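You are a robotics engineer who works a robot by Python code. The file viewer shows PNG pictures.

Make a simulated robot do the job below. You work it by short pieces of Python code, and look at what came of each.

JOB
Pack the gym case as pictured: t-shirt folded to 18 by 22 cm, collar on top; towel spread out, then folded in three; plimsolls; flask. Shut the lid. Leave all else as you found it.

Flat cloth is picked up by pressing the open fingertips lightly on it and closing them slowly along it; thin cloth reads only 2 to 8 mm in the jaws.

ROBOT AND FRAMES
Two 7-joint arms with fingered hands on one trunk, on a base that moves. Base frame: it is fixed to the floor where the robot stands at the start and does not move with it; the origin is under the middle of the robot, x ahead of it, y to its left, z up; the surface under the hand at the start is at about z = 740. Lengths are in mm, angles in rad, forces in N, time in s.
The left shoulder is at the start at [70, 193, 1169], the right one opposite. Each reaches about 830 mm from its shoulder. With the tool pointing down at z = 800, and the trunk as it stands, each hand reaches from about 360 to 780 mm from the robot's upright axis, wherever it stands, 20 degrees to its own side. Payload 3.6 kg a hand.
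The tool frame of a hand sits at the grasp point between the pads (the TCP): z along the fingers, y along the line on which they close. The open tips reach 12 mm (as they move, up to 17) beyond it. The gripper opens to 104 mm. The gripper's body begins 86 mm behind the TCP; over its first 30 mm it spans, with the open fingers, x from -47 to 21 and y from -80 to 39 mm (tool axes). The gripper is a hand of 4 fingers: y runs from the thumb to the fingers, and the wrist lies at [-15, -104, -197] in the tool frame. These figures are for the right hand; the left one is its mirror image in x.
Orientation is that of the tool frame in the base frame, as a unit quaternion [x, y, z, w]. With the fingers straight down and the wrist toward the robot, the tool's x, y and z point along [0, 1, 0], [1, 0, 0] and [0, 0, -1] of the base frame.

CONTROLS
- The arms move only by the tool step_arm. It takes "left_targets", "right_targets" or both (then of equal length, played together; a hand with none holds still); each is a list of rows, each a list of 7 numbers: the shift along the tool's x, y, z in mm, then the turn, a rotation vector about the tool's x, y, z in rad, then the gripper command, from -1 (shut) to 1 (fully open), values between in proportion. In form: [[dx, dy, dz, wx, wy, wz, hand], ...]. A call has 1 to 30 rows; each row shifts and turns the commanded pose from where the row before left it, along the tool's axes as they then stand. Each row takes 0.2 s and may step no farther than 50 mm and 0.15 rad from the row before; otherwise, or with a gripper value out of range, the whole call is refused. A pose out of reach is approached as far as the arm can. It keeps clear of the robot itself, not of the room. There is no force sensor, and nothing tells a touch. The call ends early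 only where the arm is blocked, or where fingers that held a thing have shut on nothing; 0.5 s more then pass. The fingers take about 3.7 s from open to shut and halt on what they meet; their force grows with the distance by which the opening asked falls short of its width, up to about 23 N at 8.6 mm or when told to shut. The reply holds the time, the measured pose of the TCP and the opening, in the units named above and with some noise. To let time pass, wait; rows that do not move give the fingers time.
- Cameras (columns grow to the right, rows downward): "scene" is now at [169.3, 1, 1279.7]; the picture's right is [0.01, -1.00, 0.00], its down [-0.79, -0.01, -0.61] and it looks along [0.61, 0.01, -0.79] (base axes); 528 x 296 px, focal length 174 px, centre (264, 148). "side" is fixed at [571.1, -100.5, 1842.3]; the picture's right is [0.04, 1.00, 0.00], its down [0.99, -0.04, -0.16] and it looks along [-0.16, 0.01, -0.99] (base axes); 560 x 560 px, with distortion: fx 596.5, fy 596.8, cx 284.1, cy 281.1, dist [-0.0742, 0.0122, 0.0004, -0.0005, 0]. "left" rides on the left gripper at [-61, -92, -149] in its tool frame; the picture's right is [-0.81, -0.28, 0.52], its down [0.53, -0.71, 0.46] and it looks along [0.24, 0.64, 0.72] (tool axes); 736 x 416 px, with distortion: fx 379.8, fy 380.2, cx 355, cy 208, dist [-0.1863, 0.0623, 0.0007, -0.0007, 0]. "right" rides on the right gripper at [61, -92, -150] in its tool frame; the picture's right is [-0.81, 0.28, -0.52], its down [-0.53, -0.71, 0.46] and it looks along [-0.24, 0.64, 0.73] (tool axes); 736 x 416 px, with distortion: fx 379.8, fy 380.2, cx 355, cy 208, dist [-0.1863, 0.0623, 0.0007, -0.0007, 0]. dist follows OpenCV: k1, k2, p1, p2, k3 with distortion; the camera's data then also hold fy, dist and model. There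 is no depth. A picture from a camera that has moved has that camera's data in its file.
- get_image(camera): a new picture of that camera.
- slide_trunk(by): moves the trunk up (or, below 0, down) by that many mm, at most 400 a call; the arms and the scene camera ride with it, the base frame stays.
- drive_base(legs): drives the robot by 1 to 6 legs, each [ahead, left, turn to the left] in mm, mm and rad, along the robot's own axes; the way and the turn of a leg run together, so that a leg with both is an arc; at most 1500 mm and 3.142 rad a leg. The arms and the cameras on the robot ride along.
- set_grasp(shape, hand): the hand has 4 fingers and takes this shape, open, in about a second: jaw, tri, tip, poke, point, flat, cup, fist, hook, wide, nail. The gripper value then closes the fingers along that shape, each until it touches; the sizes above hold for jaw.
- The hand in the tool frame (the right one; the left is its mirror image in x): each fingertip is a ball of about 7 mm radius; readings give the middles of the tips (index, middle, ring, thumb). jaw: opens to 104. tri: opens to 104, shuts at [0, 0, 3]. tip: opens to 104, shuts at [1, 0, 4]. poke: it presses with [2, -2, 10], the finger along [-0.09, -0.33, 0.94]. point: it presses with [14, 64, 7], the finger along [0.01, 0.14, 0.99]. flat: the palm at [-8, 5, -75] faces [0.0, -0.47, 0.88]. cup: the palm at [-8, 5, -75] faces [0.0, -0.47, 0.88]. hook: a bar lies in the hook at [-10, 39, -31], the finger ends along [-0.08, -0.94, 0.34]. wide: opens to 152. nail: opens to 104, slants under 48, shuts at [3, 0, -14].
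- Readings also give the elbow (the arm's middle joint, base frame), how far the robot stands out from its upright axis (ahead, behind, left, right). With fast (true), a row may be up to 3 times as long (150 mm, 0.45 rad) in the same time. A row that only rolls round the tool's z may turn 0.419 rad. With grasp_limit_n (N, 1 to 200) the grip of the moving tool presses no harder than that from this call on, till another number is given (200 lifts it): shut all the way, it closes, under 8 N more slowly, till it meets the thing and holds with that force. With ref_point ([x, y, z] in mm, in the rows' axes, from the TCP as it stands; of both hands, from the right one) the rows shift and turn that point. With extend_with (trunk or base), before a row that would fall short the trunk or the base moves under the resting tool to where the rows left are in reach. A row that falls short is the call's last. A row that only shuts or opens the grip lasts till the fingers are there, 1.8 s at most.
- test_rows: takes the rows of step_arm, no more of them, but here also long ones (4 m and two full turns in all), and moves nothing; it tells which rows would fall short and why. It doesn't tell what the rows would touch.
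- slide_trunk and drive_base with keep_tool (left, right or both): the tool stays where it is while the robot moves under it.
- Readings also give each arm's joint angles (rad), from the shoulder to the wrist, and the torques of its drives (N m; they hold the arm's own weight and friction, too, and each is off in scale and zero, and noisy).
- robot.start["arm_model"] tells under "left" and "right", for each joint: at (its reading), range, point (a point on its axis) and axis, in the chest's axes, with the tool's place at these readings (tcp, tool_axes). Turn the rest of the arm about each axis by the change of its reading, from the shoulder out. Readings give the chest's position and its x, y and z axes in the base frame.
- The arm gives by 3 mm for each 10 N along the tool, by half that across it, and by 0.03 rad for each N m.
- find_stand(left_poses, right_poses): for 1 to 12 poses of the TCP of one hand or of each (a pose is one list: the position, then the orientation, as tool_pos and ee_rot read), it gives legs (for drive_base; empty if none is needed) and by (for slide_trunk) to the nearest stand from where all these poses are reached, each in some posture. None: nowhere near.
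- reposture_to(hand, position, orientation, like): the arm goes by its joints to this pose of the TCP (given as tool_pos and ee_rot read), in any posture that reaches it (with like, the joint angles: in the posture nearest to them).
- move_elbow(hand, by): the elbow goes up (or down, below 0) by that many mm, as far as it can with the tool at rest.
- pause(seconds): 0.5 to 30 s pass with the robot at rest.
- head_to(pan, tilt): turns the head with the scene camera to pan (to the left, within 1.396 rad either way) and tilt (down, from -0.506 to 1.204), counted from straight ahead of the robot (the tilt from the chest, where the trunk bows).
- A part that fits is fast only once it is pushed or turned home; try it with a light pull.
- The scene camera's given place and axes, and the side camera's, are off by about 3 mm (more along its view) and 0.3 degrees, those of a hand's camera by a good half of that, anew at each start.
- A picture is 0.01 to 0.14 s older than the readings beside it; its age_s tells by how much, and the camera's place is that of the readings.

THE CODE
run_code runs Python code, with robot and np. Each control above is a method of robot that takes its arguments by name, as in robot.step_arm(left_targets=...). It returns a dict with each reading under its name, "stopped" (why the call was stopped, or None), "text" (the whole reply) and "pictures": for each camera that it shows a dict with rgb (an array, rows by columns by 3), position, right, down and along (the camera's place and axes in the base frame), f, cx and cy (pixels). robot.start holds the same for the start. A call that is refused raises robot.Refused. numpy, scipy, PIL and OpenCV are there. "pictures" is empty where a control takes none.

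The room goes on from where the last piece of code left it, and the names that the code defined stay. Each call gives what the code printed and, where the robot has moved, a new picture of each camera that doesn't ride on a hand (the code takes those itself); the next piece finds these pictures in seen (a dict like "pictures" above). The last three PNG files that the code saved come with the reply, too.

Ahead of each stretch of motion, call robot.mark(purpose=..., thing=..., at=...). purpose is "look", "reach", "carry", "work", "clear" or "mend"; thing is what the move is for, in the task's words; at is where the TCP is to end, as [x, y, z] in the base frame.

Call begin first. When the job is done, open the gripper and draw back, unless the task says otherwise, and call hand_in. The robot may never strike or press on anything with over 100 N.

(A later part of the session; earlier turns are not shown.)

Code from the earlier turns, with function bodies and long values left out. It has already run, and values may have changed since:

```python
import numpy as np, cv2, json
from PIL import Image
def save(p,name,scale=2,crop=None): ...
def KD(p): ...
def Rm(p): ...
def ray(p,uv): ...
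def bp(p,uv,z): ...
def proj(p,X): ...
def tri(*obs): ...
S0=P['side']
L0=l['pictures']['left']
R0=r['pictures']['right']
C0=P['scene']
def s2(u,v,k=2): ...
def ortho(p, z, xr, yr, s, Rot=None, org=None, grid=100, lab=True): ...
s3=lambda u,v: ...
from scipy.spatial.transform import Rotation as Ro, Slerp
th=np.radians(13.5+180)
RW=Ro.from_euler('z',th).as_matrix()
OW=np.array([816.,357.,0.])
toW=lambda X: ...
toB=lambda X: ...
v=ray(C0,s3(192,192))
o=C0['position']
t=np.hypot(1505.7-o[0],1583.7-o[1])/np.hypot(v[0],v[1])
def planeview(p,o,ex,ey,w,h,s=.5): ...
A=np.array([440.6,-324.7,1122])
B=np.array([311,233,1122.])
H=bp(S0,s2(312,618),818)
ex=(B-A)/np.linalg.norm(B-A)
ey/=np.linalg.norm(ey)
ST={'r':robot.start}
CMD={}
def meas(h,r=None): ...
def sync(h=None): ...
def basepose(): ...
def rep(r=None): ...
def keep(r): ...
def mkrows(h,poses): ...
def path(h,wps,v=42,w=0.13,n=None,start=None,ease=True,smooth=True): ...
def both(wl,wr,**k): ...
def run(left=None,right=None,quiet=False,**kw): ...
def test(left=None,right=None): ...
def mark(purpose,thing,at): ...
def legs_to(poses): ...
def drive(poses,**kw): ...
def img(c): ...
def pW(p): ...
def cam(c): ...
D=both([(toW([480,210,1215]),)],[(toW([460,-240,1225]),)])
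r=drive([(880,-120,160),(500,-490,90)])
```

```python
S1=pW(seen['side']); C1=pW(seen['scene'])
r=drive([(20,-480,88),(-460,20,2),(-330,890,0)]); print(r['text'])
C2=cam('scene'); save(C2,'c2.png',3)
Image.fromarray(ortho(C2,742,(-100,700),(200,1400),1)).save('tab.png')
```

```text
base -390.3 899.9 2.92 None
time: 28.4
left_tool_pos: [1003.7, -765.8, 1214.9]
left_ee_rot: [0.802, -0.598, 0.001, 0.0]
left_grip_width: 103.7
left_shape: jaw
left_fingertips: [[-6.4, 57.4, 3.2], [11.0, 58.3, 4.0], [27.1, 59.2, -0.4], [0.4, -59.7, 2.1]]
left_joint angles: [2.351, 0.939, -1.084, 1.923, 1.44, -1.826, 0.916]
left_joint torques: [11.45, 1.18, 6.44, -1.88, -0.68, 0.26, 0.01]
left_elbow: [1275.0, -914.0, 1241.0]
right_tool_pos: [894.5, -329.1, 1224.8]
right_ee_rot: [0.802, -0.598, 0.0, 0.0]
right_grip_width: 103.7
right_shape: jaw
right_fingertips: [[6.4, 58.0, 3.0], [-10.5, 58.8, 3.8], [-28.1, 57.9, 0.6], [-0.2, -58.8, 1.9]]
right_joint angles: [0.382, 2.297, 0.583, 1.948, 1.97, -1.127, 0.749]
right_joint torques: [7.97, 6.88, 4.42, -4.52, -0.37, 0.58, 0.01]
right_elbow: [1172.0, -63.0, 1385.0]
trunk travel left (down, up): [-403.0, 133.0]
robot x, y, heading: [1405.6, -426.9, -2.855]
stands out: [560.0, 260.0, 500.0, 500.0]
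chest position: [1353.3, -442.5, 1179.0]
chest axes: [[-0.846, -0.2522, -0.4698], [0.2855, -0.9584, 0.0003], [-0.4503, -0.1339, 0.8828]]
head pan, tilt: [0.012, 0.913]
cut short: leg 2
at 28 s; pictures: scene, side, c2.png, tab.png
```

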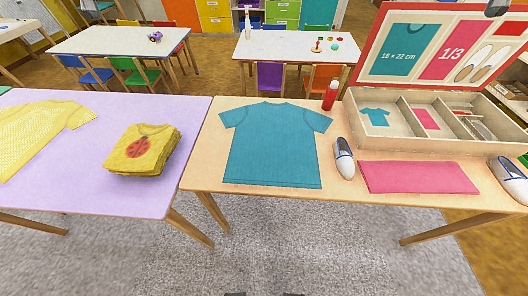

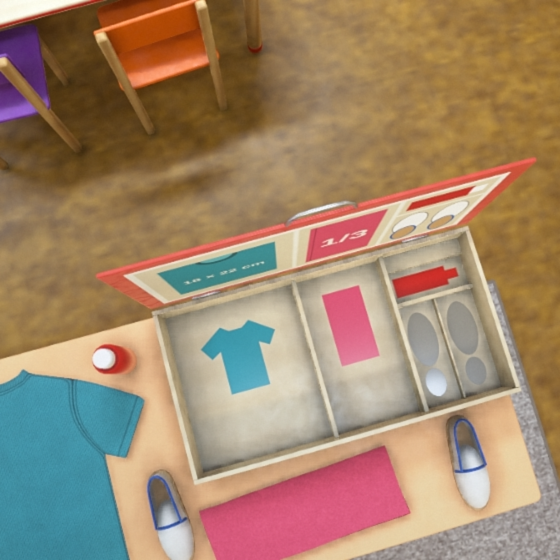

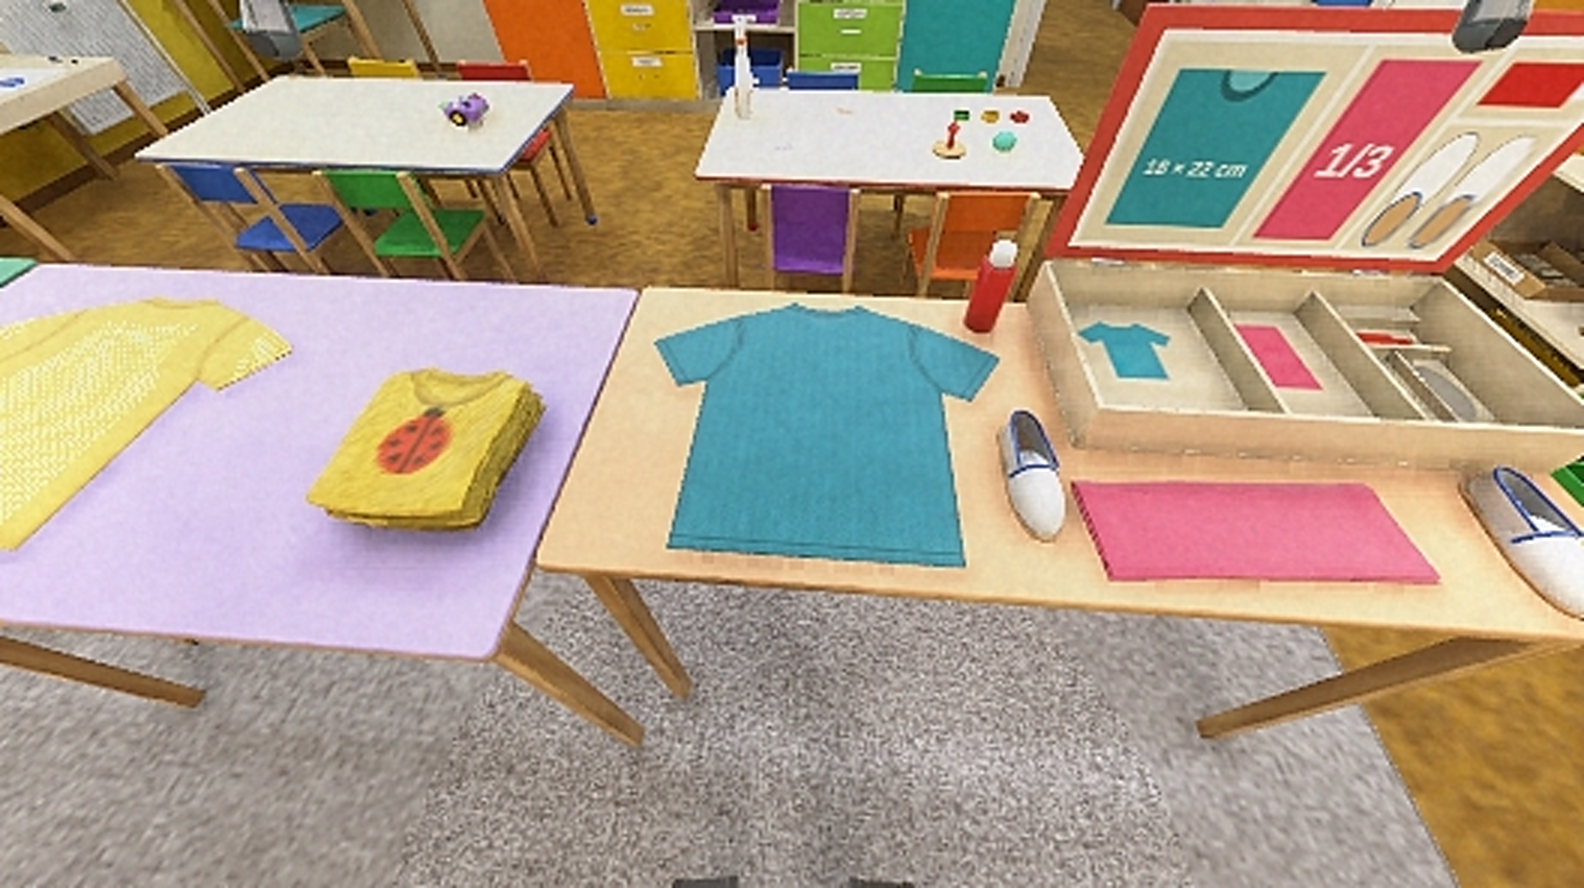

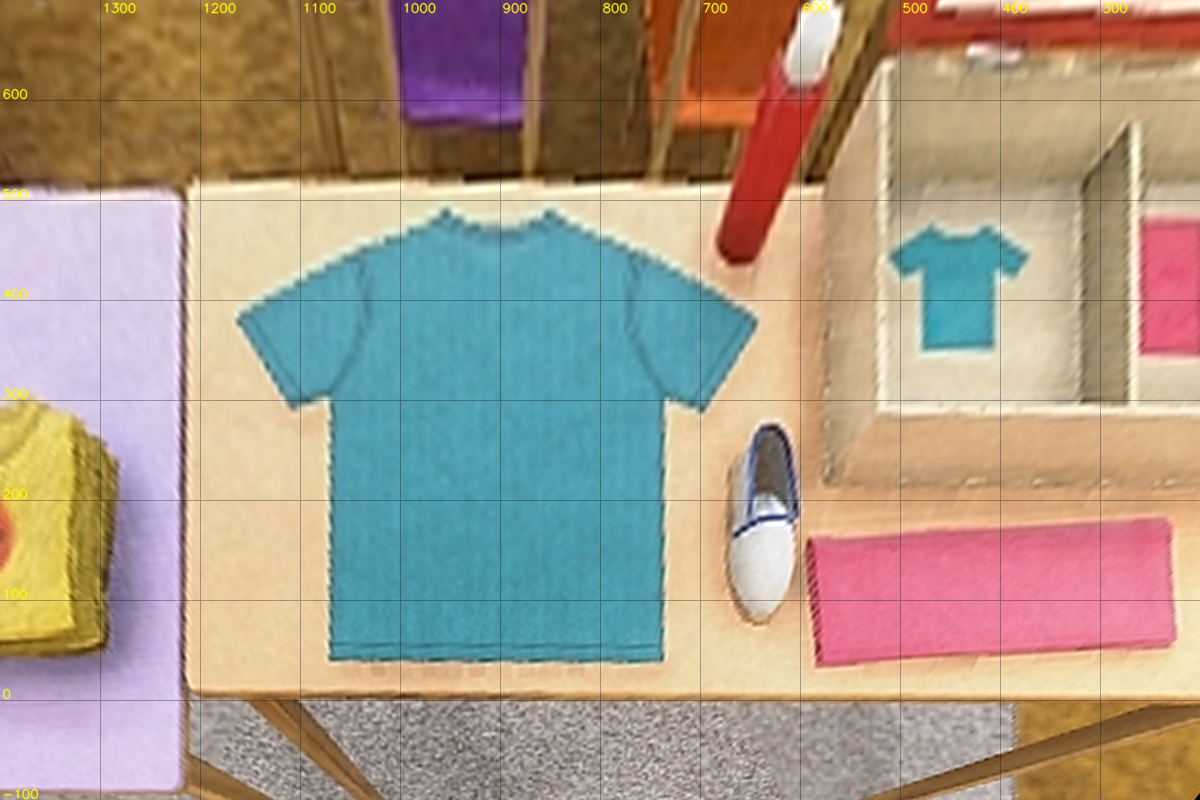

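```python
L2=cam('left');R2=cam('right')
save(L2,'l.png',2);save(R2,'r.png',2)
Image.fromarray(np.vstack([ortho(L2,742,(-50,550),(200,1300),1),ortho(R2,742,(-50,550),(200,1300),1)])).save('tab.png')
rep()
```

```text
t 28.4 stopped: None
left [  79.6 1135.6 1214.9] cmd-meas [0. 0. 0.] rot err 0.000 w 103.7 elbow [-149.6 1343.  1241. ]
right [  83.8  685.5 1224.8] cmd-meas [0. 0. 0.] rot err 0.000 w 103.7 elbow [-248.1  491.5 1385. ]
at 28 s; pictures: l.png, r.png, tab.png
```

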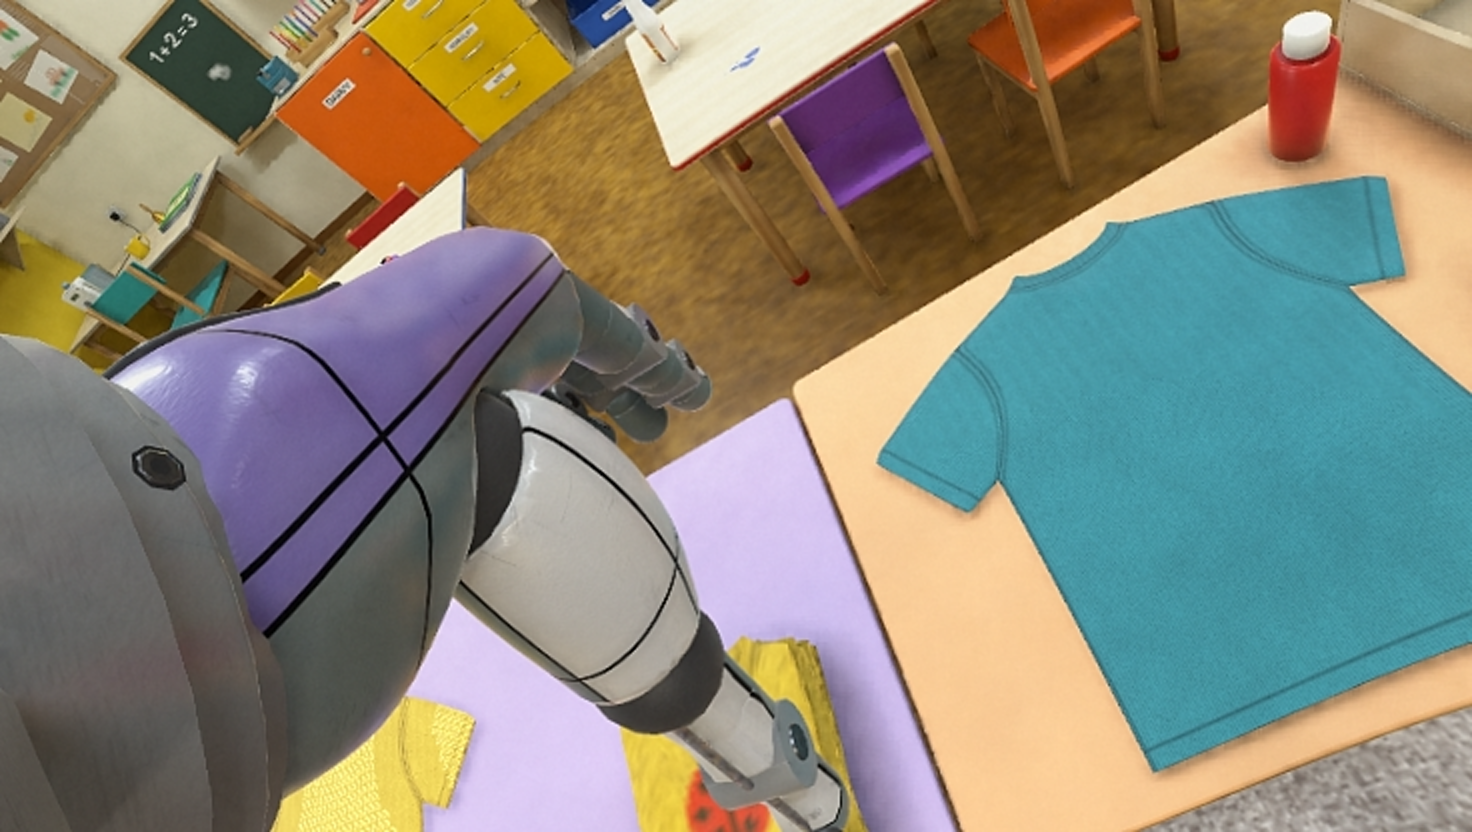

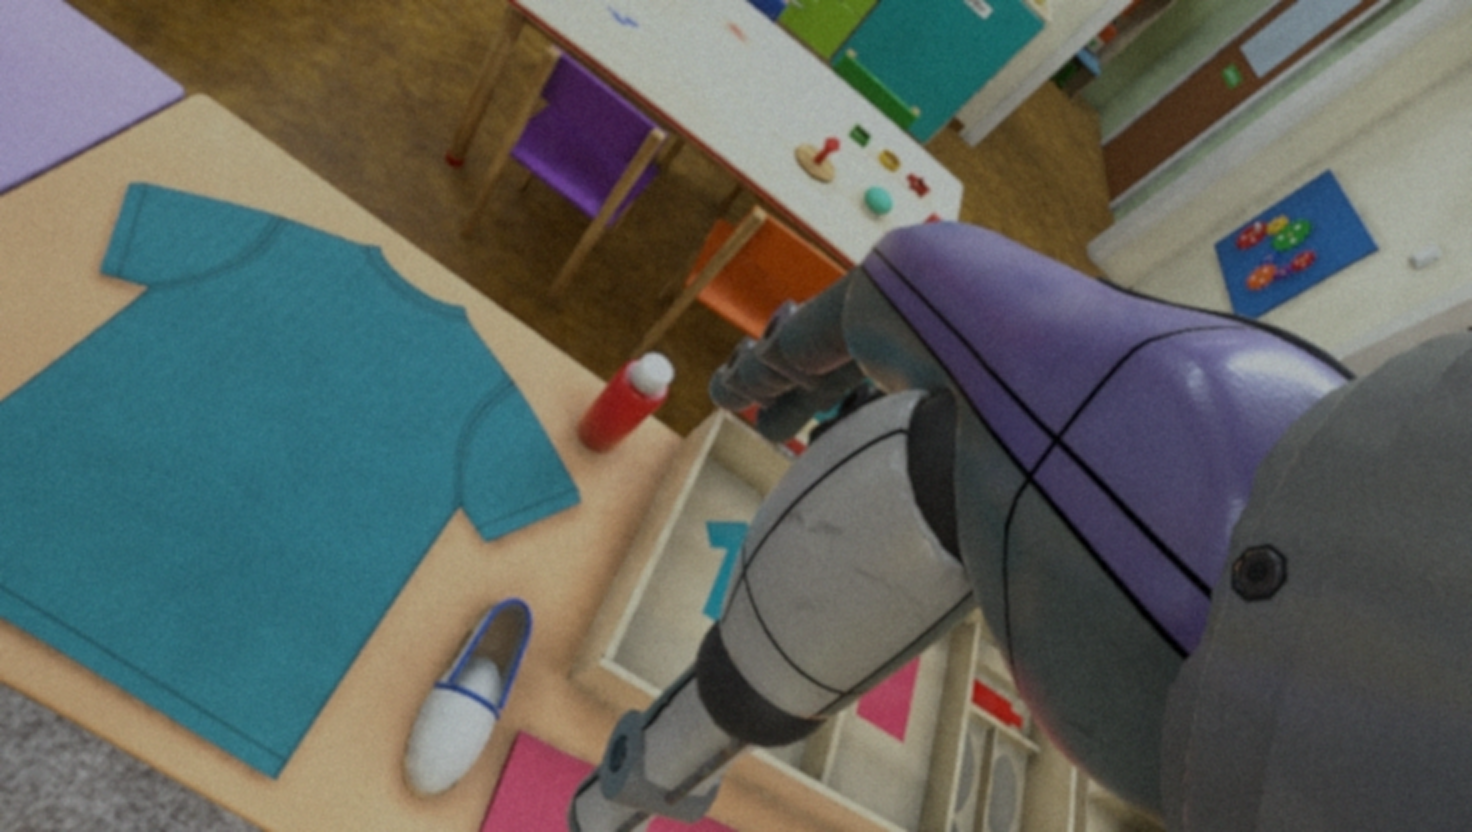

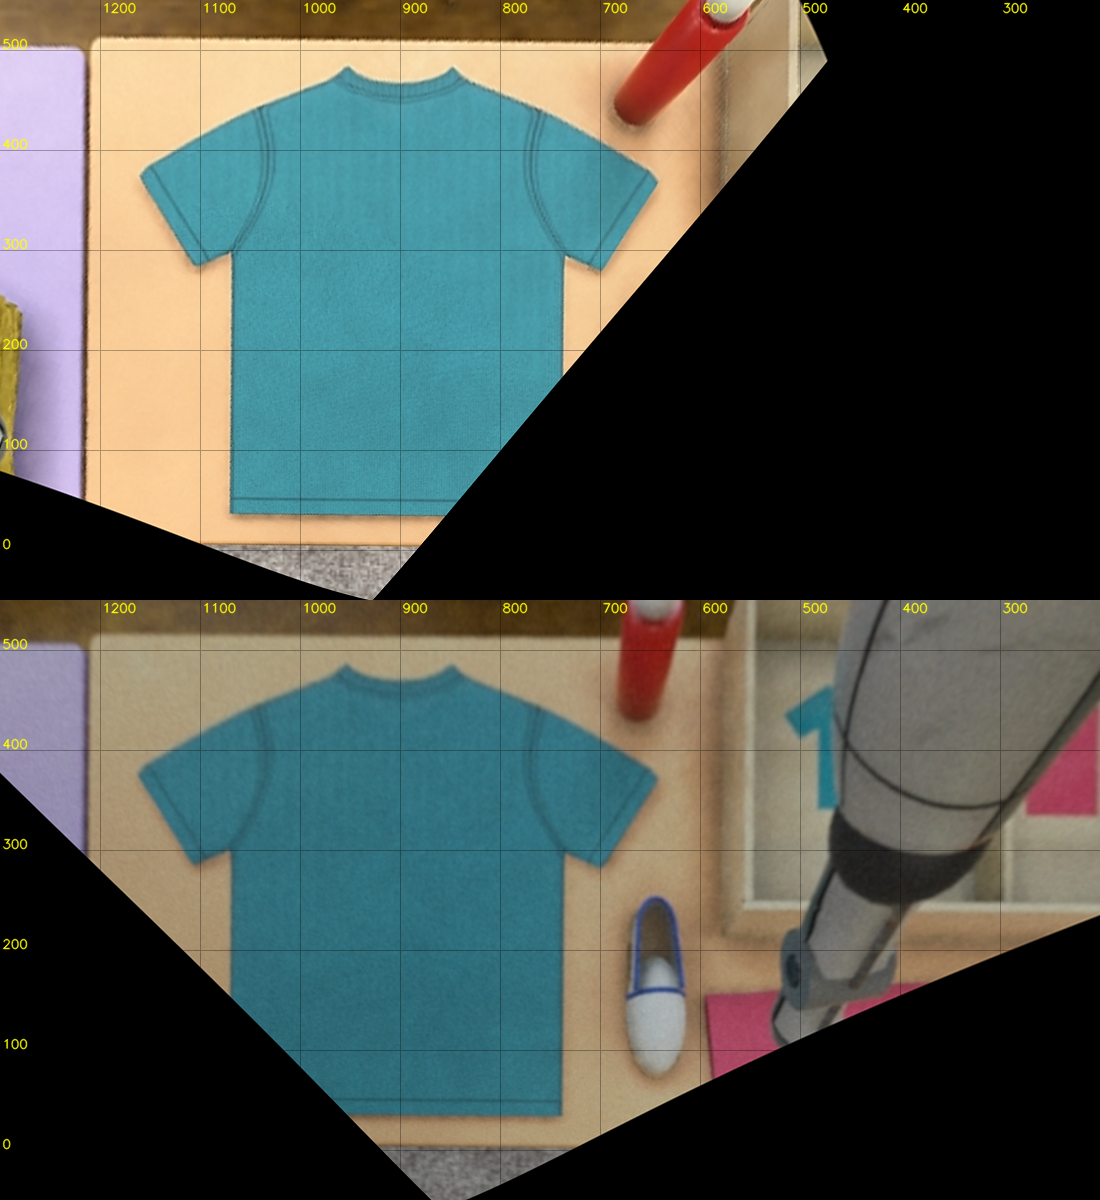

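```python
for n,a,b in [('tipR',(1385,178),(580,497)),('lowR',(1405,275),(486,541)),('pitR',(1351,286),(461,507)),('tipL',(878,460),(130,183)),('lowL',(970,512),(103,272)),('pitL',(1000,481),(147,288)),('neckL',(1017,277),(379,247)),('neckR',(1118,223),(463,307)),('tabcorner',(792,386),(199,92)),('flasktop',(1308,23),(654,368))]:
    print(n,tri((L2,s2(*a)),(R2,s2(*b))))
AM=robot.start['arm_model']
def fk(h,q):
    m=AM[h]; R=np.eye(3); t=np.zeros(3); pts=[];axs=[]
    for i in range(7):
        a=np.array(m['axis'][i]);a=a/np.linalg.norm(a);p=np.array(m['point'][i])
        pts.append(R@p+t);axs.append(R@a)
        Ri=Ro.from_rotvec(a*(q[i]-m['at'][i])).as_matrix()
        t=R@(p-Ri@p)+t; R=R@Ri
    return R@np.array(m['tcp'])+t, R@Ro.from_matrix(np.array(m['tool_axes']).T).as_matrix(), np.array(pts),np.array(axs)
def chest(r=None):
    r=r or ST['r']; return toW(r['chest position']), RW.T@np.array(r['chest axes']).T
def chest_at(X,Y,hd=0,dz=0,bow=0.49,ahead=54):
    Rz=Ro.from_euler('z',np.radians(hd)).as_matrix()
    return np.array([X,Y,1179+dz])+Rz@[ahead,0,0], Rz@Ro.from_euler('y',bow).as_matrix()
def ik(h,p,R,q0,ch,it=60):
    cp,cR=ch; p=cR.T@(p-cp); R=cR.T@R; q=np.array(q0,float); rg=np.array(AM[h]['range']); mid=rg.mean(1); half=(rg[:,1]-rg[:,0])/2
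    for k in range(it):
        a,b,pts,axs=fk(h,q)
        e=np.r_[(p-a)/300,Ro.from_matrix(R@b.T).as_rotvec()]
        J=np.vstack([np.cross(axs,a-pts).T/300,axs.T])
        Ji=J.T@np.linalg.inv(J@J.T+1e-3*np.eye(6))
        u=(q-mid)/half
        dq=Ji@e+(np.eye(7)-Ji@J)@(-0.25*u**5)*(k<it-8)
        dq*=min(1,.3/np.abs(dq).max()) if np.abs(dq).max()>0 else 1
        q=np.clip(q+dq,rg[:,0],rg[:,1])
    a,b,pts,axs=fk(h,q)
    return q,np.linalg.norm(p-a),Ro.from_matrix(R@b.T).magnitude(),np.minimum(q-rg[:,0],rg[:,1]-q),pts@cR.T+cp
for h in ('left','right'):
    a,b,_,_=fk(h,ST['r'][h+'_joint angles']); cp,cR=chest(); print(h,cR@a+cp,meas(h)[0])
DOWN=np.array([[0,1,0],[1,0,0],[0,0,-1.]]).T
def ori(yaw=0,pitch=0,roll=0):
    # yaw about z (deg); pitch>0: fingers point ahead (toward the finger side); roll>0: fingers point to the hand's left
    return Ro.from_euler('z',yaw,degrees=True).as_matrix()@Ro.from_euler('y',-pitch,degrees=True).as_matrix()@Ro.from_euler('x',roll,degrees=True).as_matrix()@DOWN
def chk(h,poses,ch,q=None):
    q=q if q is not None else ST['r'][h+'_joint angles']
    for p,R in poses:
        q,ep,er,mg,pts=ik(h,np.array(p,float),R,q,ch)
        print(h[0],np.array(p,float),'err %.0f %.2f'%(ep,er),'margin %.2f j%d'%(mg.min(),mg.argmin()+1),'q',np.array2string(q,precision=2),'elbow',pts[3].round(),'wrist',pts[5].round())
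    return q
for X in (-280,):
  for dz in (0,-80):
    ch=chest_at(X,900,0,dz); print(X,dz)
    chk('right',[([330,690,752],ori(y)) for y in (0,30,60,90)]+[([330,935,760],ori(y)) for y in (0,45,90)],ch)
    chk('left',[([65,755,752],ori(y)) for y in (0,-45,-90,-135)]+[([65,870,760],ori(y)) for y in (-90,-45,0)],ch)
```

```text
tipR (array([367.6, 646.1, 748.5]), [array([-1.2, -1.7]), array([-1.1,  1.5])])
lowR (array([280.8, 699.2, 743.2]), [array([-0.7, -0.9]), array([-0.6,  0.8])])
pitR (array([295.1, 734.1, 743.6]), [array([-0.6, -0.9]), array([-0.6,  0.8])])
tipL (array([ 371.1, 1156.8,  750. ]), [array([0., 0.]), array([ 0.1, -0.1])])
lowL (array([ 284.5, 1103.6,  744.8]), [array([-0.5, -1. ]), array([-0.7,  0.8])])
pitL (array([ 296.4, 1068.1,  744.8]), [array([-0.4, -0.7]), array([-0.5,  0.6])])
neckL (array([480.4, 952.2, 745.6]), [array([-0.4, -0.6]), array([-0.4,  0.5])])
neckR (array([467.6, 845.3, 757.5]), [array([-1. , -1.7]), array([-1.1,  1.5])])
tabcorner (array([ 510.1, 1207.6,  743.9]), [array([-0.3, -0.6]), array([-0.4,  0.5])])
flasktop (array([444.7, 665.1, 878.5]), [array([-0.1, -0.1]), array([-0.1,  0.1])])
left [  79.8 1135.7 1215. ] [  79.6 1135.6 1214.9]
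right [  84.   685.7 1224.5] [  83.8  685.5 1224.8]
-280 0
r [330. 690. 752.] err 0 0.00 margin 0.03 j2 q [-1.08  2.54  0.78  1.45  0.68 -0.53  1.62] elbow [  60.  547. 1149.] wrist [226. 675. 949.]
r [330. 690. 752.] err 28 0.06 margin 0.00 j2 q [-0.98  2.57  0.49  1.31  0.68  0.03  1.38] elbow [  62.  549. 1170.] wrist [241. 601. 949.]
r [330. 690. 752.] err 16 0.03 margin 0.00 j2 q [-1.15  2.57  0.73  0.98 -0.1   0.57  1.6 ] elbow [  62.  554. 1130.] wrist [287. 577. 949.]
r [330. 690. 752.] err 139 0.24 margin 0.00 j1 q [-1.15  2.57  0.79  0.51 -0.11  1.14  1.2 ] elbow [  62.  555. 1130.] wrist [ 323.  479. 1029.]
r [330. 935. 760.] err 236 0.38 margin 0.00 j1 q [-1.15  2.57  1.16  1.47  0.68 -1.05  1.7 ] elbow [  66.  560. 1138.] wrist [ 249.  746. 1013.]
r [330. 935. 760.] err 186 0.30 margin 0.00 j1 q [-1.15  2.57  1.13  1.3   1.17 -0.44  0.55] elbow [  66.  560. 1137.] wrist [ 278.  707. 1007.]
r [330. 935. 760.] err 237 0.38 margin 0.00 j1 q [-1.15  2.57  1.19  0.95  2.38 -0.75 -1.27] elbow [  67.  560. 1139.] wrist [ 331.  624. 1039.]
l [ 65. 755. 752.] err 0 0.00 margin 0.22 j6 q [ 1.16 -0.02 -1.59  1.77  0.03 -1.79  1.59] elbow [ -15. 1057.  925.] wrist [-39. 770. 949.]
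l [ 65. 755. 752.] err 0 0.00 margin 0.61 j2 q [ 1.15  0.2  -1.47  1.9   0.22 -1.28  0.82] elbow [ -16. 1127.  925.] wrist [  2. 840. 949.]
l [ 65. 755. 752.] err 0 0.00 margin 0.65 j2 q [ 1.27  0.25 -1.42  1.74  0.93 -0.99 -0.19] elbow [  13. 1141.  953.] wrist [ 80. 859. 949.]
l [ 65. 755. 752.] err 0 0.00 margin 0.47 j2 q [ 1.41  0.07 -1.43  1.37  1.51 -1.24 -1.2 ] elbow [  43. 1085.  982.] wrist [149. 818. 949.]
l [ 65. 870. 760.] err 0 0.00 margin 0.53 j4 q [ 1.18  0.59 -1.28  1.99  1.04 -1.01 -0.36] elbow [ -27. 1243.  963.] wrist [ 80. 974. 957.]
l [ 65. 870. 760.] err 0 0.00 margin 0.33 j4 q [ 0.9   0.53 -1.18  2.18  0.27 -1.24  0.55] elbow [ -86. 1227.  914.] wrist [  2. 954. 957.]
l [ 65. 870. 760.] err 0 0.00 margin 0.38 j4 q [ 0.37  0.04 -0.84  2.13 -0.52 -1.55  0.7 ] elbow [-226. 1082.  857.] wrist [-39. 885. 957.]
-280 -80
r [330. 690. 752.] err 0 0.00 margin 0.12 j2 q [-0.89  2.45  0.81  1.62  0.88 -0.63  1.43] elbow [  44.  524. 1118.] wrist [226. 675. 949.]
r [330. 690. 752.] err 33 0.09 margin 0.00 j2 q [-0.71  2.57  0.33  1.48  0.53  0.07  1.65] elbow [  50.  545. 1161.] wrist [238. 593. 946.]
r [330. 690. 752.] err 0 0.00 margin 0.06 j2 q [-0.93  2.51  0.71  1.18 -0.27  0.58  1.81] elbow [  55.  538. 1108.] wrist [291. 592. 949.]
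r [330. 690. 752.] err 43 0.08 margin 0.00 j2 q [-1.12  2.57  0.93  0.72 -0.35  1.15  1.38] elbow [  65.  557. 1061.] wrist [332. 542. 950.]
r [330. 935. 760.] err 189 0.32 margin 0.00 j1 q [-1.15  2.57  1.32  1.54  0.78 -1.18  1.54] elbow [  67.  561. 1063.] wrist [246. 774. 979.]
r [330. 935. 760.] err 133 0.22 margin 0.00 j1 q [-1.15  2.57  1.29  1.39  1.27 -0.63  0.43] elbow [  67.  561. 1062.] wrist [275. 740. 969.]
r [330. 935. 760.] err 189 0.32 margin 0.00 j1 q [-1.15  2.57  1.32  1.02  2.22 -0.88 -1.1 ] elbow [  68.  561. 1063.] wrist [332. 653. 988.]
l [ 65. 755. 752.] err 0 0.00 margin 0.21 j6 q [ 1.75 -0.11 -1.84  1.93  0.64 -1.79  2.07] elbow [  82. 1030.  990.] wrist [-39. 770. 949.]
l [ 65. 755. 752.] err 0 0.00 margin 0.45 j4 q [ 1.54  0.19 -1.62  2.07  0.47 -1.38  1.1 ] elbow [  61. 1122.  932.] wrist [  2. 840. 949.]
l [ 65. 755. 752.] err 0 0.00 margin 0.61 j4 q [ 1.51  0.27 -1.47  1.9   1.05 -1.04  0.  ] elbow [  56. 1147.  930.] wrist [ 80. 859. 949.]
l [ 65. 755. 752.] err 0 0.00 margin 0.51 j2 q [ 1.57  0.1  -1.43  1.54  1.63 -1.28 -1.04] elbow [  70. 1097.  946.] wrist [149. 818. 949.]
l [ 65. 870. 760.] err 0 0.00 margin 0.37 j4 q [ 1.41  0.63 -1.33  2.15  1.16 -1.07 -0.18] elbow [  10. 1254.  932.] wrist [ 80. 974. 957.]
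l [ 65. 870. 760.] err 0 0.00 margin 0.16 j4 q [ 1.32  0.58 -1.39  2.36  0.47 -1.38  0.85] elbow [  -1. 1239.  906.] wrist [  2. 955. 957.]
l [ 65. 870. 760.] err 0 0.00 margin 0.06 j6 q [ 1.49  0.31 -1.64  2.3   0.35 -1.95  1.78] elbow [  48. 1159.  921.] wrist [-39. 885. 957.]
at 28 s; pictures: none, as the robot has not moved
```

```python
ql=np.array([1.27,0.45,-1.2,1.74,0.93,-0.99,-0.19])
a,b,pl,_=fk('left',ql)
import itertools
for sg in itertools.product([1,-1],repeat=3):
    q=ql*np.array([1,1,sg[0],1,sg[1],1,sg[2]]); a2,b2,pr,_=fk('right',q); 
    if np.linalg.norm(a2*[1,-1,1]-a)<30: print(sg,a,a2); SG=np.array([1,1,sg[0],1,sg[1],1,sg[2]])
QN={'left':ql,'right':ql*SG}
for X,dz in ((-250,-80),(-270,-130)):
    ch=chest_at(X,900,0,dz); print(X,dz)
    chk('right',[([352,690,752],ori(90,0,-10)),([352,810,850],ori(90,-15,-10)),([352,935,765],ori(90,-30,-10)),([352,935,765],ori(90,-45,-10))],ch,QN['right'])
    chk('left',[([60,768,752],ori(-90)),([60,812,790],ori(-90,20)),([60,860,765],ori(-90,35))],ch,QN['left'])
```

```text
(1, 1, 1) [ 546.   -49.6 -166.5] [ 546.1   49.6 -166.6]
(1, 1, -1) [ 546.   -49.6 -166.5] [ 535.4   59.3 -167.6]
-250 -80
r [352. 690. 752.] err 0 0.00 margin 0.73 j6 q [ 1.48  0.67 -0.93  1.09  1.66 -1.27 -1.45] elbow [ 48. 533. 962.] wrist [333. 586. 949.]
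r [352. 810. 850.] err 0 0.00 margin 0.67 j6 q [ 1.84  0.49 -1.26  1.29  1.51 -1.34 -0.9 ] elbow [ 105.  584. 1035.] wrist [ 333.  760. 1067.]
r [352. 935. 765.] err 0 0.00 margin 0.37 j2 q [ 1.8  -0.03 -1.42  0.84  1.25 -1.32 -0.81] elbow [ 123.  745. 1013.] wrist [333. 943. 988.]
r [352. 935. 765.] err 0 0.00 margin 0.09 j2 q [ 1.81 -0.32 -1.43  0.41  1.08 -1.43 -0.93] elbow [ 102.  832. 1023.] wrist [ 333. 1000.  978.]
l [ 60. 768. 752.] err 0 0.00 margin 0.47 j4 q [ 1.38  0.3  -1.4   2.04  0.93 -1.15  0.04] elbow [  63. 1158.  901.] wrist [ 75. 872. 949.]
l [ 60. 812. 790.] err 0 0.00 margin 0.28 j4 q [ 1.19  0.63 -1.21  2.23  1.1  -0.83 -0.24] elbow [   3. 1253.  891.] wrist [ 75. 978. 940.]
l [ 60. 860. 765.] err 0 0.00 margin 0.37 j4 q [ 0.84  0.81 -0.97  2.14  1.66 -0.62 -1.  ] elbow [ -83. 1301.  876.] wrist [  75. 1059.  867.]
-270 -130
r [352. 690. 752.] err 0 0.00 margin 0.66 j6 q [ 1.61  0.64 -0.95  1.02  1.69 -1.35 -1.43] elbow [ 47. 540. 939.] wrist [333. 586. 949.]
r [352. 810. 850.] err 0 0.00 margin 0.60 j6 q [ 1.95  0.43 -1.27  1.16  1.58 -1.41 -0.95] elbow [  96.  601. 1017.] wrist [ 333.  760. 1067.]
r [352. 935. 765.] err 0 0.00 margin 0.32 j2 q [ 1.9  -0.08 -1.4   0.71  1.32 -1.38 -0.89] elbow [107. 761. 996.] wrist [333. 943. 988.]
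r [352. 935. 765.] err 53 0.08 margin 0.00 j2 q [ 1.94 -0.4  -1.37  0.04  1.12 -1.42 -1.14] elbow [  76.  856. 1012.] wrist [347. 953. 975.]
l [ 60. 768. 752.] err 0 0.00 margin 0.47 j4 q [ 1.56  0.3  -1.39  2.05  1.09 -1.16  0.09] elbow [  73. 1157.  896.] wrist [ 75. 872. 949.]
l [ 60. 812. 790.] err 0 0.00 margin 0.27 j4 q [ 1.36  0.62 -1.19  2.25  1.22 -0.86 -0.16] elbow [  14. 1253.  873.] wrist [ 75. 978. 940.]
l [ 60. 860. 765.] err 0 0.00 margin 0.32 j4 q [ 0.97  0.82 -0.95  2.2   1.66 -0.66 -0.83] elbow [ -77. 1304.  843.] wrist [  75. 1059.  867.]
at 28 s; pictures: none, as the robot has not moved
```

```python
def jpath(h,q0,q1,ch,n=8):
    for t in np.linspace(0,1,n):
        a,b,pts,_=fk(h,(1-t)*np.array(q0)+t*np.array(q1)); cp,cR=ch
        print('%.2f'%t,(cR@a+cp).round(),'z-axis',(cR@b)[:,2].round(2),'wrist',(cR@pts[5]+cp).round(),'elbow',(cR@pts[3]+cp).round())
ch=chest_at(-250,900,0,-80)
qr=chk('right',[([300,700,930],ori(80,0,-10))],ch,QN['right'])
jpath('right',ST['r']['right_joint angles'],qr,ch)
```

```text
r [300. 700. 930.] err 0 0.00 margin 0.69 j6 q [ 1.75  0.95 -1.    1.63  1.75 -1.32 -0.84] elbow [  19.  469. 1042.] wrist [ 263.  601. 1127.]
0.00 [ 212.  661. 1144.] z-axis [-0. -0. -1.] wrist [ 107.  646. 1342.] elbow [-130.  485. 1305.]
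0.14 [ 204.  572. 1139.] z-axis [ 0.  0. -1.] wrist [  93.  551. 1333.] elbow [-166.  444. 1259.]
0.29 [ 196.  514. 1105.] z-axis [ 0.   0.1 -1. ] wrist [  86.  477. 1296.] elbow [-181.  414. 1201.]
0.43 [ 201.  493. 1054.] z-axis [ 0.   0.1 -1. ] wrist [  97.  434. 1243.] elbow [-172.  398. 1141.]
0.57 [ 220.  510. 1002.] z-axis [ 0.   0.1 -1. ] wrist [ 128.  427. 1188.] elbow [-142.  396. 1088.]
0.71 [248. 558. 961.] z-axis [ 0.   0.1 -1. ] wrist [ 174.  456. 1146.] elbow [ -95.  408. 1051.]
0.86 [277. 626. 938.] z-axis [ 0.1  0.1 -1. ] wrist [ 224.  517. 1126.] elbow [ -38.  433. 1035.]
1.00 [300. 700. 930.] z-axis [ 0.2 -0.  -1. ] wrist [ 263.  601. 1127.] elbow [  19.  469. 1042.]
at 28 s; pictures: none, as the robot has not moved
```

```python
def G(w): return w/52-1
def trunk(by,**kw):
    r=keep(robot.slide_trunk(by=by,**kw)); sync(); cp,cR=chest(); print('chest',cp,'bow %.3f'%np.arcsin(-cR[2,0]),r['stopped'],r['trunk travel left (down, up)']); return r
def repost(h,p,R,like):
    r=keep(robot.reposture_to(hand=h,position=[float(x) for x in toB(p)],orientation=[float(x) for x in Ro.from_matrix(RW@R).as_quat()],like=[float(x) for x in like])); sync(h); rep(); print(r[h+'_joint angles']); return r
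def tips(h,r=None):
    r=r or ST['r']; p,R=meas(h,r); return np.array(r[h+'_fingertips'])@R.T+p
mark('reach','t-shirt, right sleeve and hem corner',[352,688,752])
drive([(-255,902,0)]); trunk(-80)
qr=chk('right',[([300,700,930],ori(80,0,-10))],chest(),QN['right'])
jpath('right',ST['r']['right_joint angles'],qr,chest(),5)
```

```text
base -252.2 904.0 0.46 None
chest [-186.7  903.7 1102.8] bow 0.578 None [-323.0, 213.0]
r [300. 700. 930.] err 0 0.00 margin 0.69 j6 q [ 1.8   0.98 -0.97  1.67  1.75 -1.32 -0.83] elbow [  21.  467. 1041.] wrist [ 263.  601. 1127.]
0.00 [ 208.  666. 1146.] z-axis [ 0.  0. -1.] wrist [ 103.  650. 1343.] elbow [-126.  480. 1299.]
0.25 [ 200.  543. 1115.] z-axis [ 0.   0.1 -1. ] wrist [  91.  509. 1307.] elbow [-168.  422. 1212.]
0.50 [ 214.  516. 1032.] z-axis [ 0.   0.1 -1. ] wrist [ 118.  444. 1221.] elbow [-148.  399. 1115.]
0.75 [258. 584. 960.] z-axis [ 0.   0.1 -1. ] wrist [ 190.  481. 1147.] elbow [ -74.  416. 1049.]
1.00 [300. 700. 930.] z-axis [ 0.2 -0.  -1. ] wrist [ 263.  601. 1127.] elbow [  21.  467. 1041.]
at 32 s; pictures: scene, side
```

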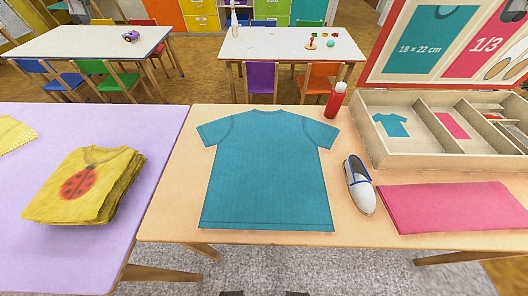

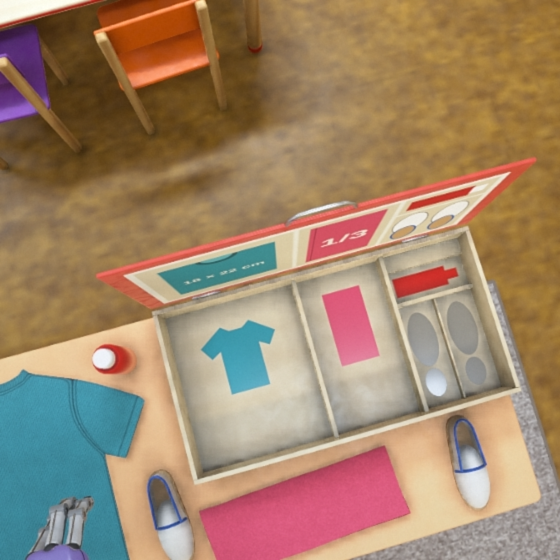

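```python
C3=cam('scene')
repost('right',[300,700,930],ori(80,0,-10),qr)
D=both([([55,850,880],ori(-70),G(60)),([54,771,775],ori(-90),G(44))],[([352,688,775],ori(90,0,-8),G(44))])
test(**D); run(**D)
for h in ('left','right'): print(ST['r'][h+'_fingertips'],'\n',tips(h),ST['r'][h+'_joint angles'])
L=cam('left');R=cam('right');save(L,'l.png',2);save(R,'r.png',2)
```

```text
t 34.7 stopped: None
left [ 226.  1115.7 1134.8] cmd-meas [-0.3 -0.   1. ] rot err 0.003 w 103.7 elbow [  44.6 1321.1 1129. ]
right [299.9 700.4 930.3] cmd-meas [0. 0. 0.] rot err 0.000 w 103.7 elbow [  20.6  467.1 1041. ]
[1.799, 0.977, -0.969, 1.67, 1.742, -1.319, -0.829]
left hand would fall short: row 6, 7, 8 (row 6: joint 4 at its end (1 is at the shoulder); short by 32.0 mm and 0.087 rad; another posture of the arm reaches the last pose; with extend_with the robot looks for a place from which the rows are in reach)
left fingertips at the last pose, as now bent (base frame): [[938.0, -348.0, 771.0], [921.0, -351.0, 770.0], [905.0, -354.0, 774.0], [959.0, -463.0, 772.0]]
right fingertips at the last pose, as now bent (base frame): [[653.0, -449.0, 771.0], [637.0, -454.0, 772.0], [621.0, -458.0, 779.0], [620.0, -337.0, 772.0]]
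t 36.4 stopped: None
left [ 107.4  983.2 1023.1] cmd-meas [ -53.4 -212.2 -248.1] rot err 0.980 w 81.7 elbow [  46.6 1320.6 1114. ]
right [322.3 695.8 864.3] cmd-meas [ 29.7  -7.8 -89.3] rot err 0.099 w 79.9 elbow [  31.9  483.9 1015. ]
[[-6.0, 46.4, 4.3], [10.7, 46.8, 4.3], [27.7, 47.1, -0.4], [-0.6, -46.0, 3.8]] 
 [[ 142.6  952.4 1018.3]
 [ 152.2  966.  1018.4]
 [ 161.9  980.  1023.2]
 [  68.8 1008.4 1019.7]] [2.171, 0.871, -0.981, 2.512, 1.518, -1.597, 1.03]
[[5.8, 43.8, 4.3], [-10.9, 46.4, 4.0], [-27.1, 47.2, 0.4], [-0.1, -44.3, 3.5]] 
 [[321.5 739.9 859.2]
 [338.2 740.9 862.1]
 [353.6 740.2 868.2]
 [318.7 651.6 860.8]] [1.702, 0.897, -0.991, 1.494, 1.74, -1.285, -1.056]
at 36 s; pictures: scene, side, l.png, r.png
```

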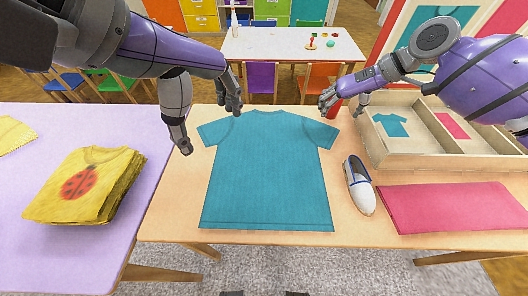

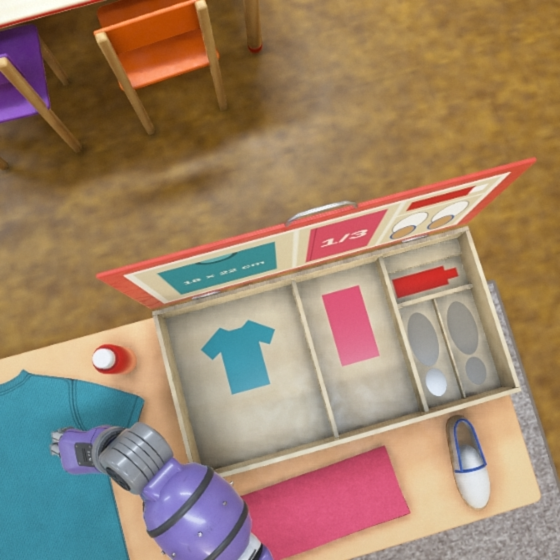

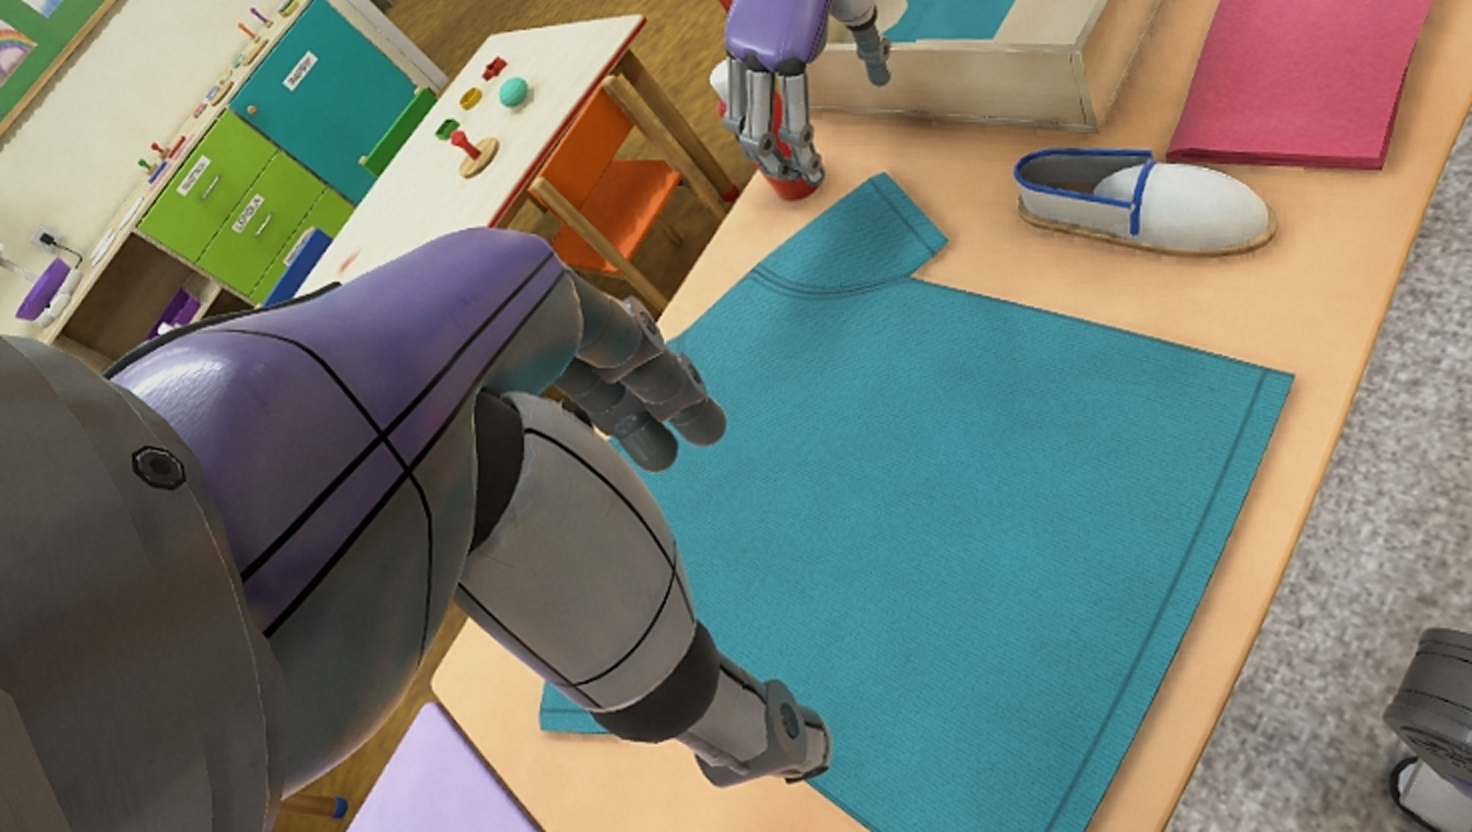

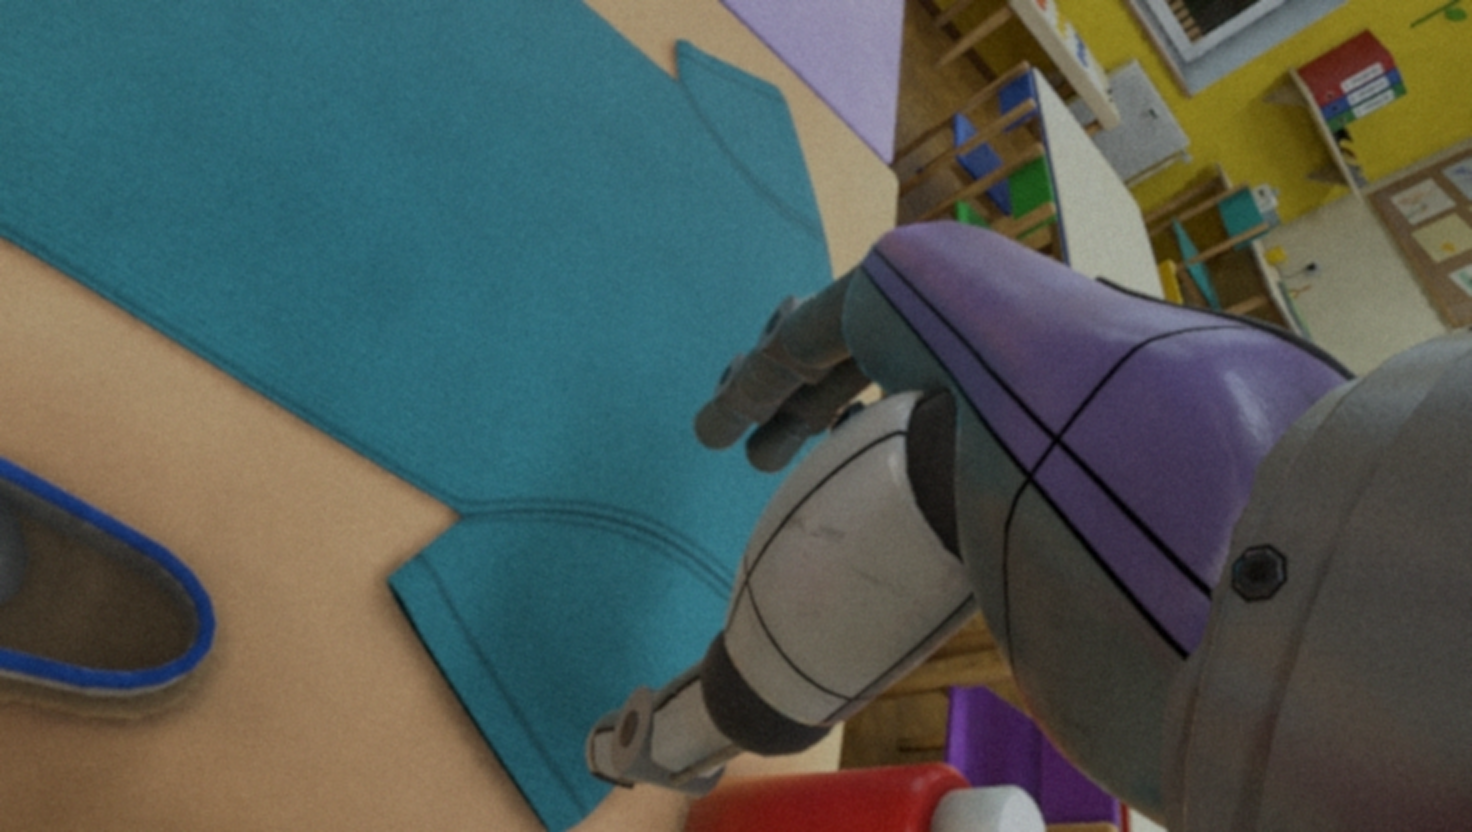

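```python
print(ST['r']['text'][-400:])
sync(); CMD['left'][2]=G(80);CMD['right'][2]=G(80)
L3,R3=L,R
print('lowR',tri((L3,s2(948,241)),(R3,s2(390,579)),(L2,s2(1405,275)),(R2,s2(486,541))))
print('pitR',tri((L3,s2(913,278)),(R3,s2(463,515)),(L2,s2(1351,286)),(R2,s2(461,507))))
print('hemR',tri((L3,s2(1294,375)),(R2,s2(277,778))))
print('lowL',tri((R3,s2(679,40)),(L2,s2(970,512)),(R2,s2(103,272))))
print('tipR',tri((L3,s2(885,172)),(L2,s2(1385,178)),(R2,s2(580,497))))
save(L3,'z.png',6,(560,0,736,110))
def ok(left=None,right=None):
    D={h:list(x) for h,x in (('left',left),('right',right)) if x}
    n=max(len(x) for x in D.values())
    for h in D:
        D[h]+= [D[h][-1]]*(n-len(D[h]))
        if n>30: D[h]=[D[h][int(round(i))] for i in np.linspace(0,n-1,30)]
    t=robot.test_rows(**{h+'_targets':mkrows(h,D[h]) for h in D})['text']
    if not t.startswith('every row'): print(t); return False
    return True
def run(left=None,right=None,quiet=False,check=True,**kw):
    if check: assert ok(left,right),'not in reach'
    D={h:list(x) for h,x in (('left',left),('right',right)) if x}
    n=max(len(x) for x in D.values())
    for h in D: D[h]+= [D[h][-1]]*(n-len(D[h]))
    for i in range(0,n,30):
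        r=keep(robot.step_arm(**{h+'_targets':mkrows(h,D[h][i:i+30]) for h in D},**kw))
        for h in D: CMD[h]=list(D[h][i:i+30][-1])
        if r['stopped'] or 'short' in r['text'] or any(np.linalg.norm(CMD[h][0]-meas(h)[0])>15 for h in D):
            print(r['text']); rep(); sync(); raise RuntimeError('ended early')
    if not quiet: rep()
    return r
D=both([([120,880,910],ori(-60),G(60)),([54,771,775],ori(-90),G(44))],[([352,688,775],ori(90,0,-8),G(44))])
print(ok(**D))
```

```text
about the tool's z of: [4.014, 0.0]
right joints allow a turn about the tool's z of: [3.491, -2.094]
trunk travel left (down, up): [-323.0, 213.0]
robot x, y, heading: [1272.1, -463.2, -2.898]
stands out: [620.0, 280.0, 490.0, 500.0]
chest position: [1208.6, -478.1, 1103.8]
chest axes: [[-0.814, -0.2003, -0.5452], [0.239, -0.971, -0.0001], [-0.5294, -0.1304, 0.8383]]
head pan, tilt: [0.012, 0.913]
lowR (array([281.2, 698.9, 742.3]), [array([-0.2, -0.1]), array([-0.1, -0.2]), array([-0.8, -0.8]), array([-0.5,  1. ])])
pitR (array([295.7, 733.8, 740.4]), [array([-1. , -0.9]), array([-0.6,  0.1]), array([-1. , -0.1]), array([-0.7,  1.3])])
hemR (array([ 35.6, 738.1, 741.1]), [array([-0.5, -0.1]), array([-0.2,  0.3])])
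lowL (array([ 284.1, 1103.2,  747.1]), [array([-0.9,  0. ]), array([-0.5, -1.4]), array([-0.8,  0.3])])
tipR (array([367.9, 645. , 745.8]), [array([-1.2, -0.4]), array([-1. , -1.1]), array([-1. ,  2.2])])
True
at 36 s; pictures: scene, side, z.png
```

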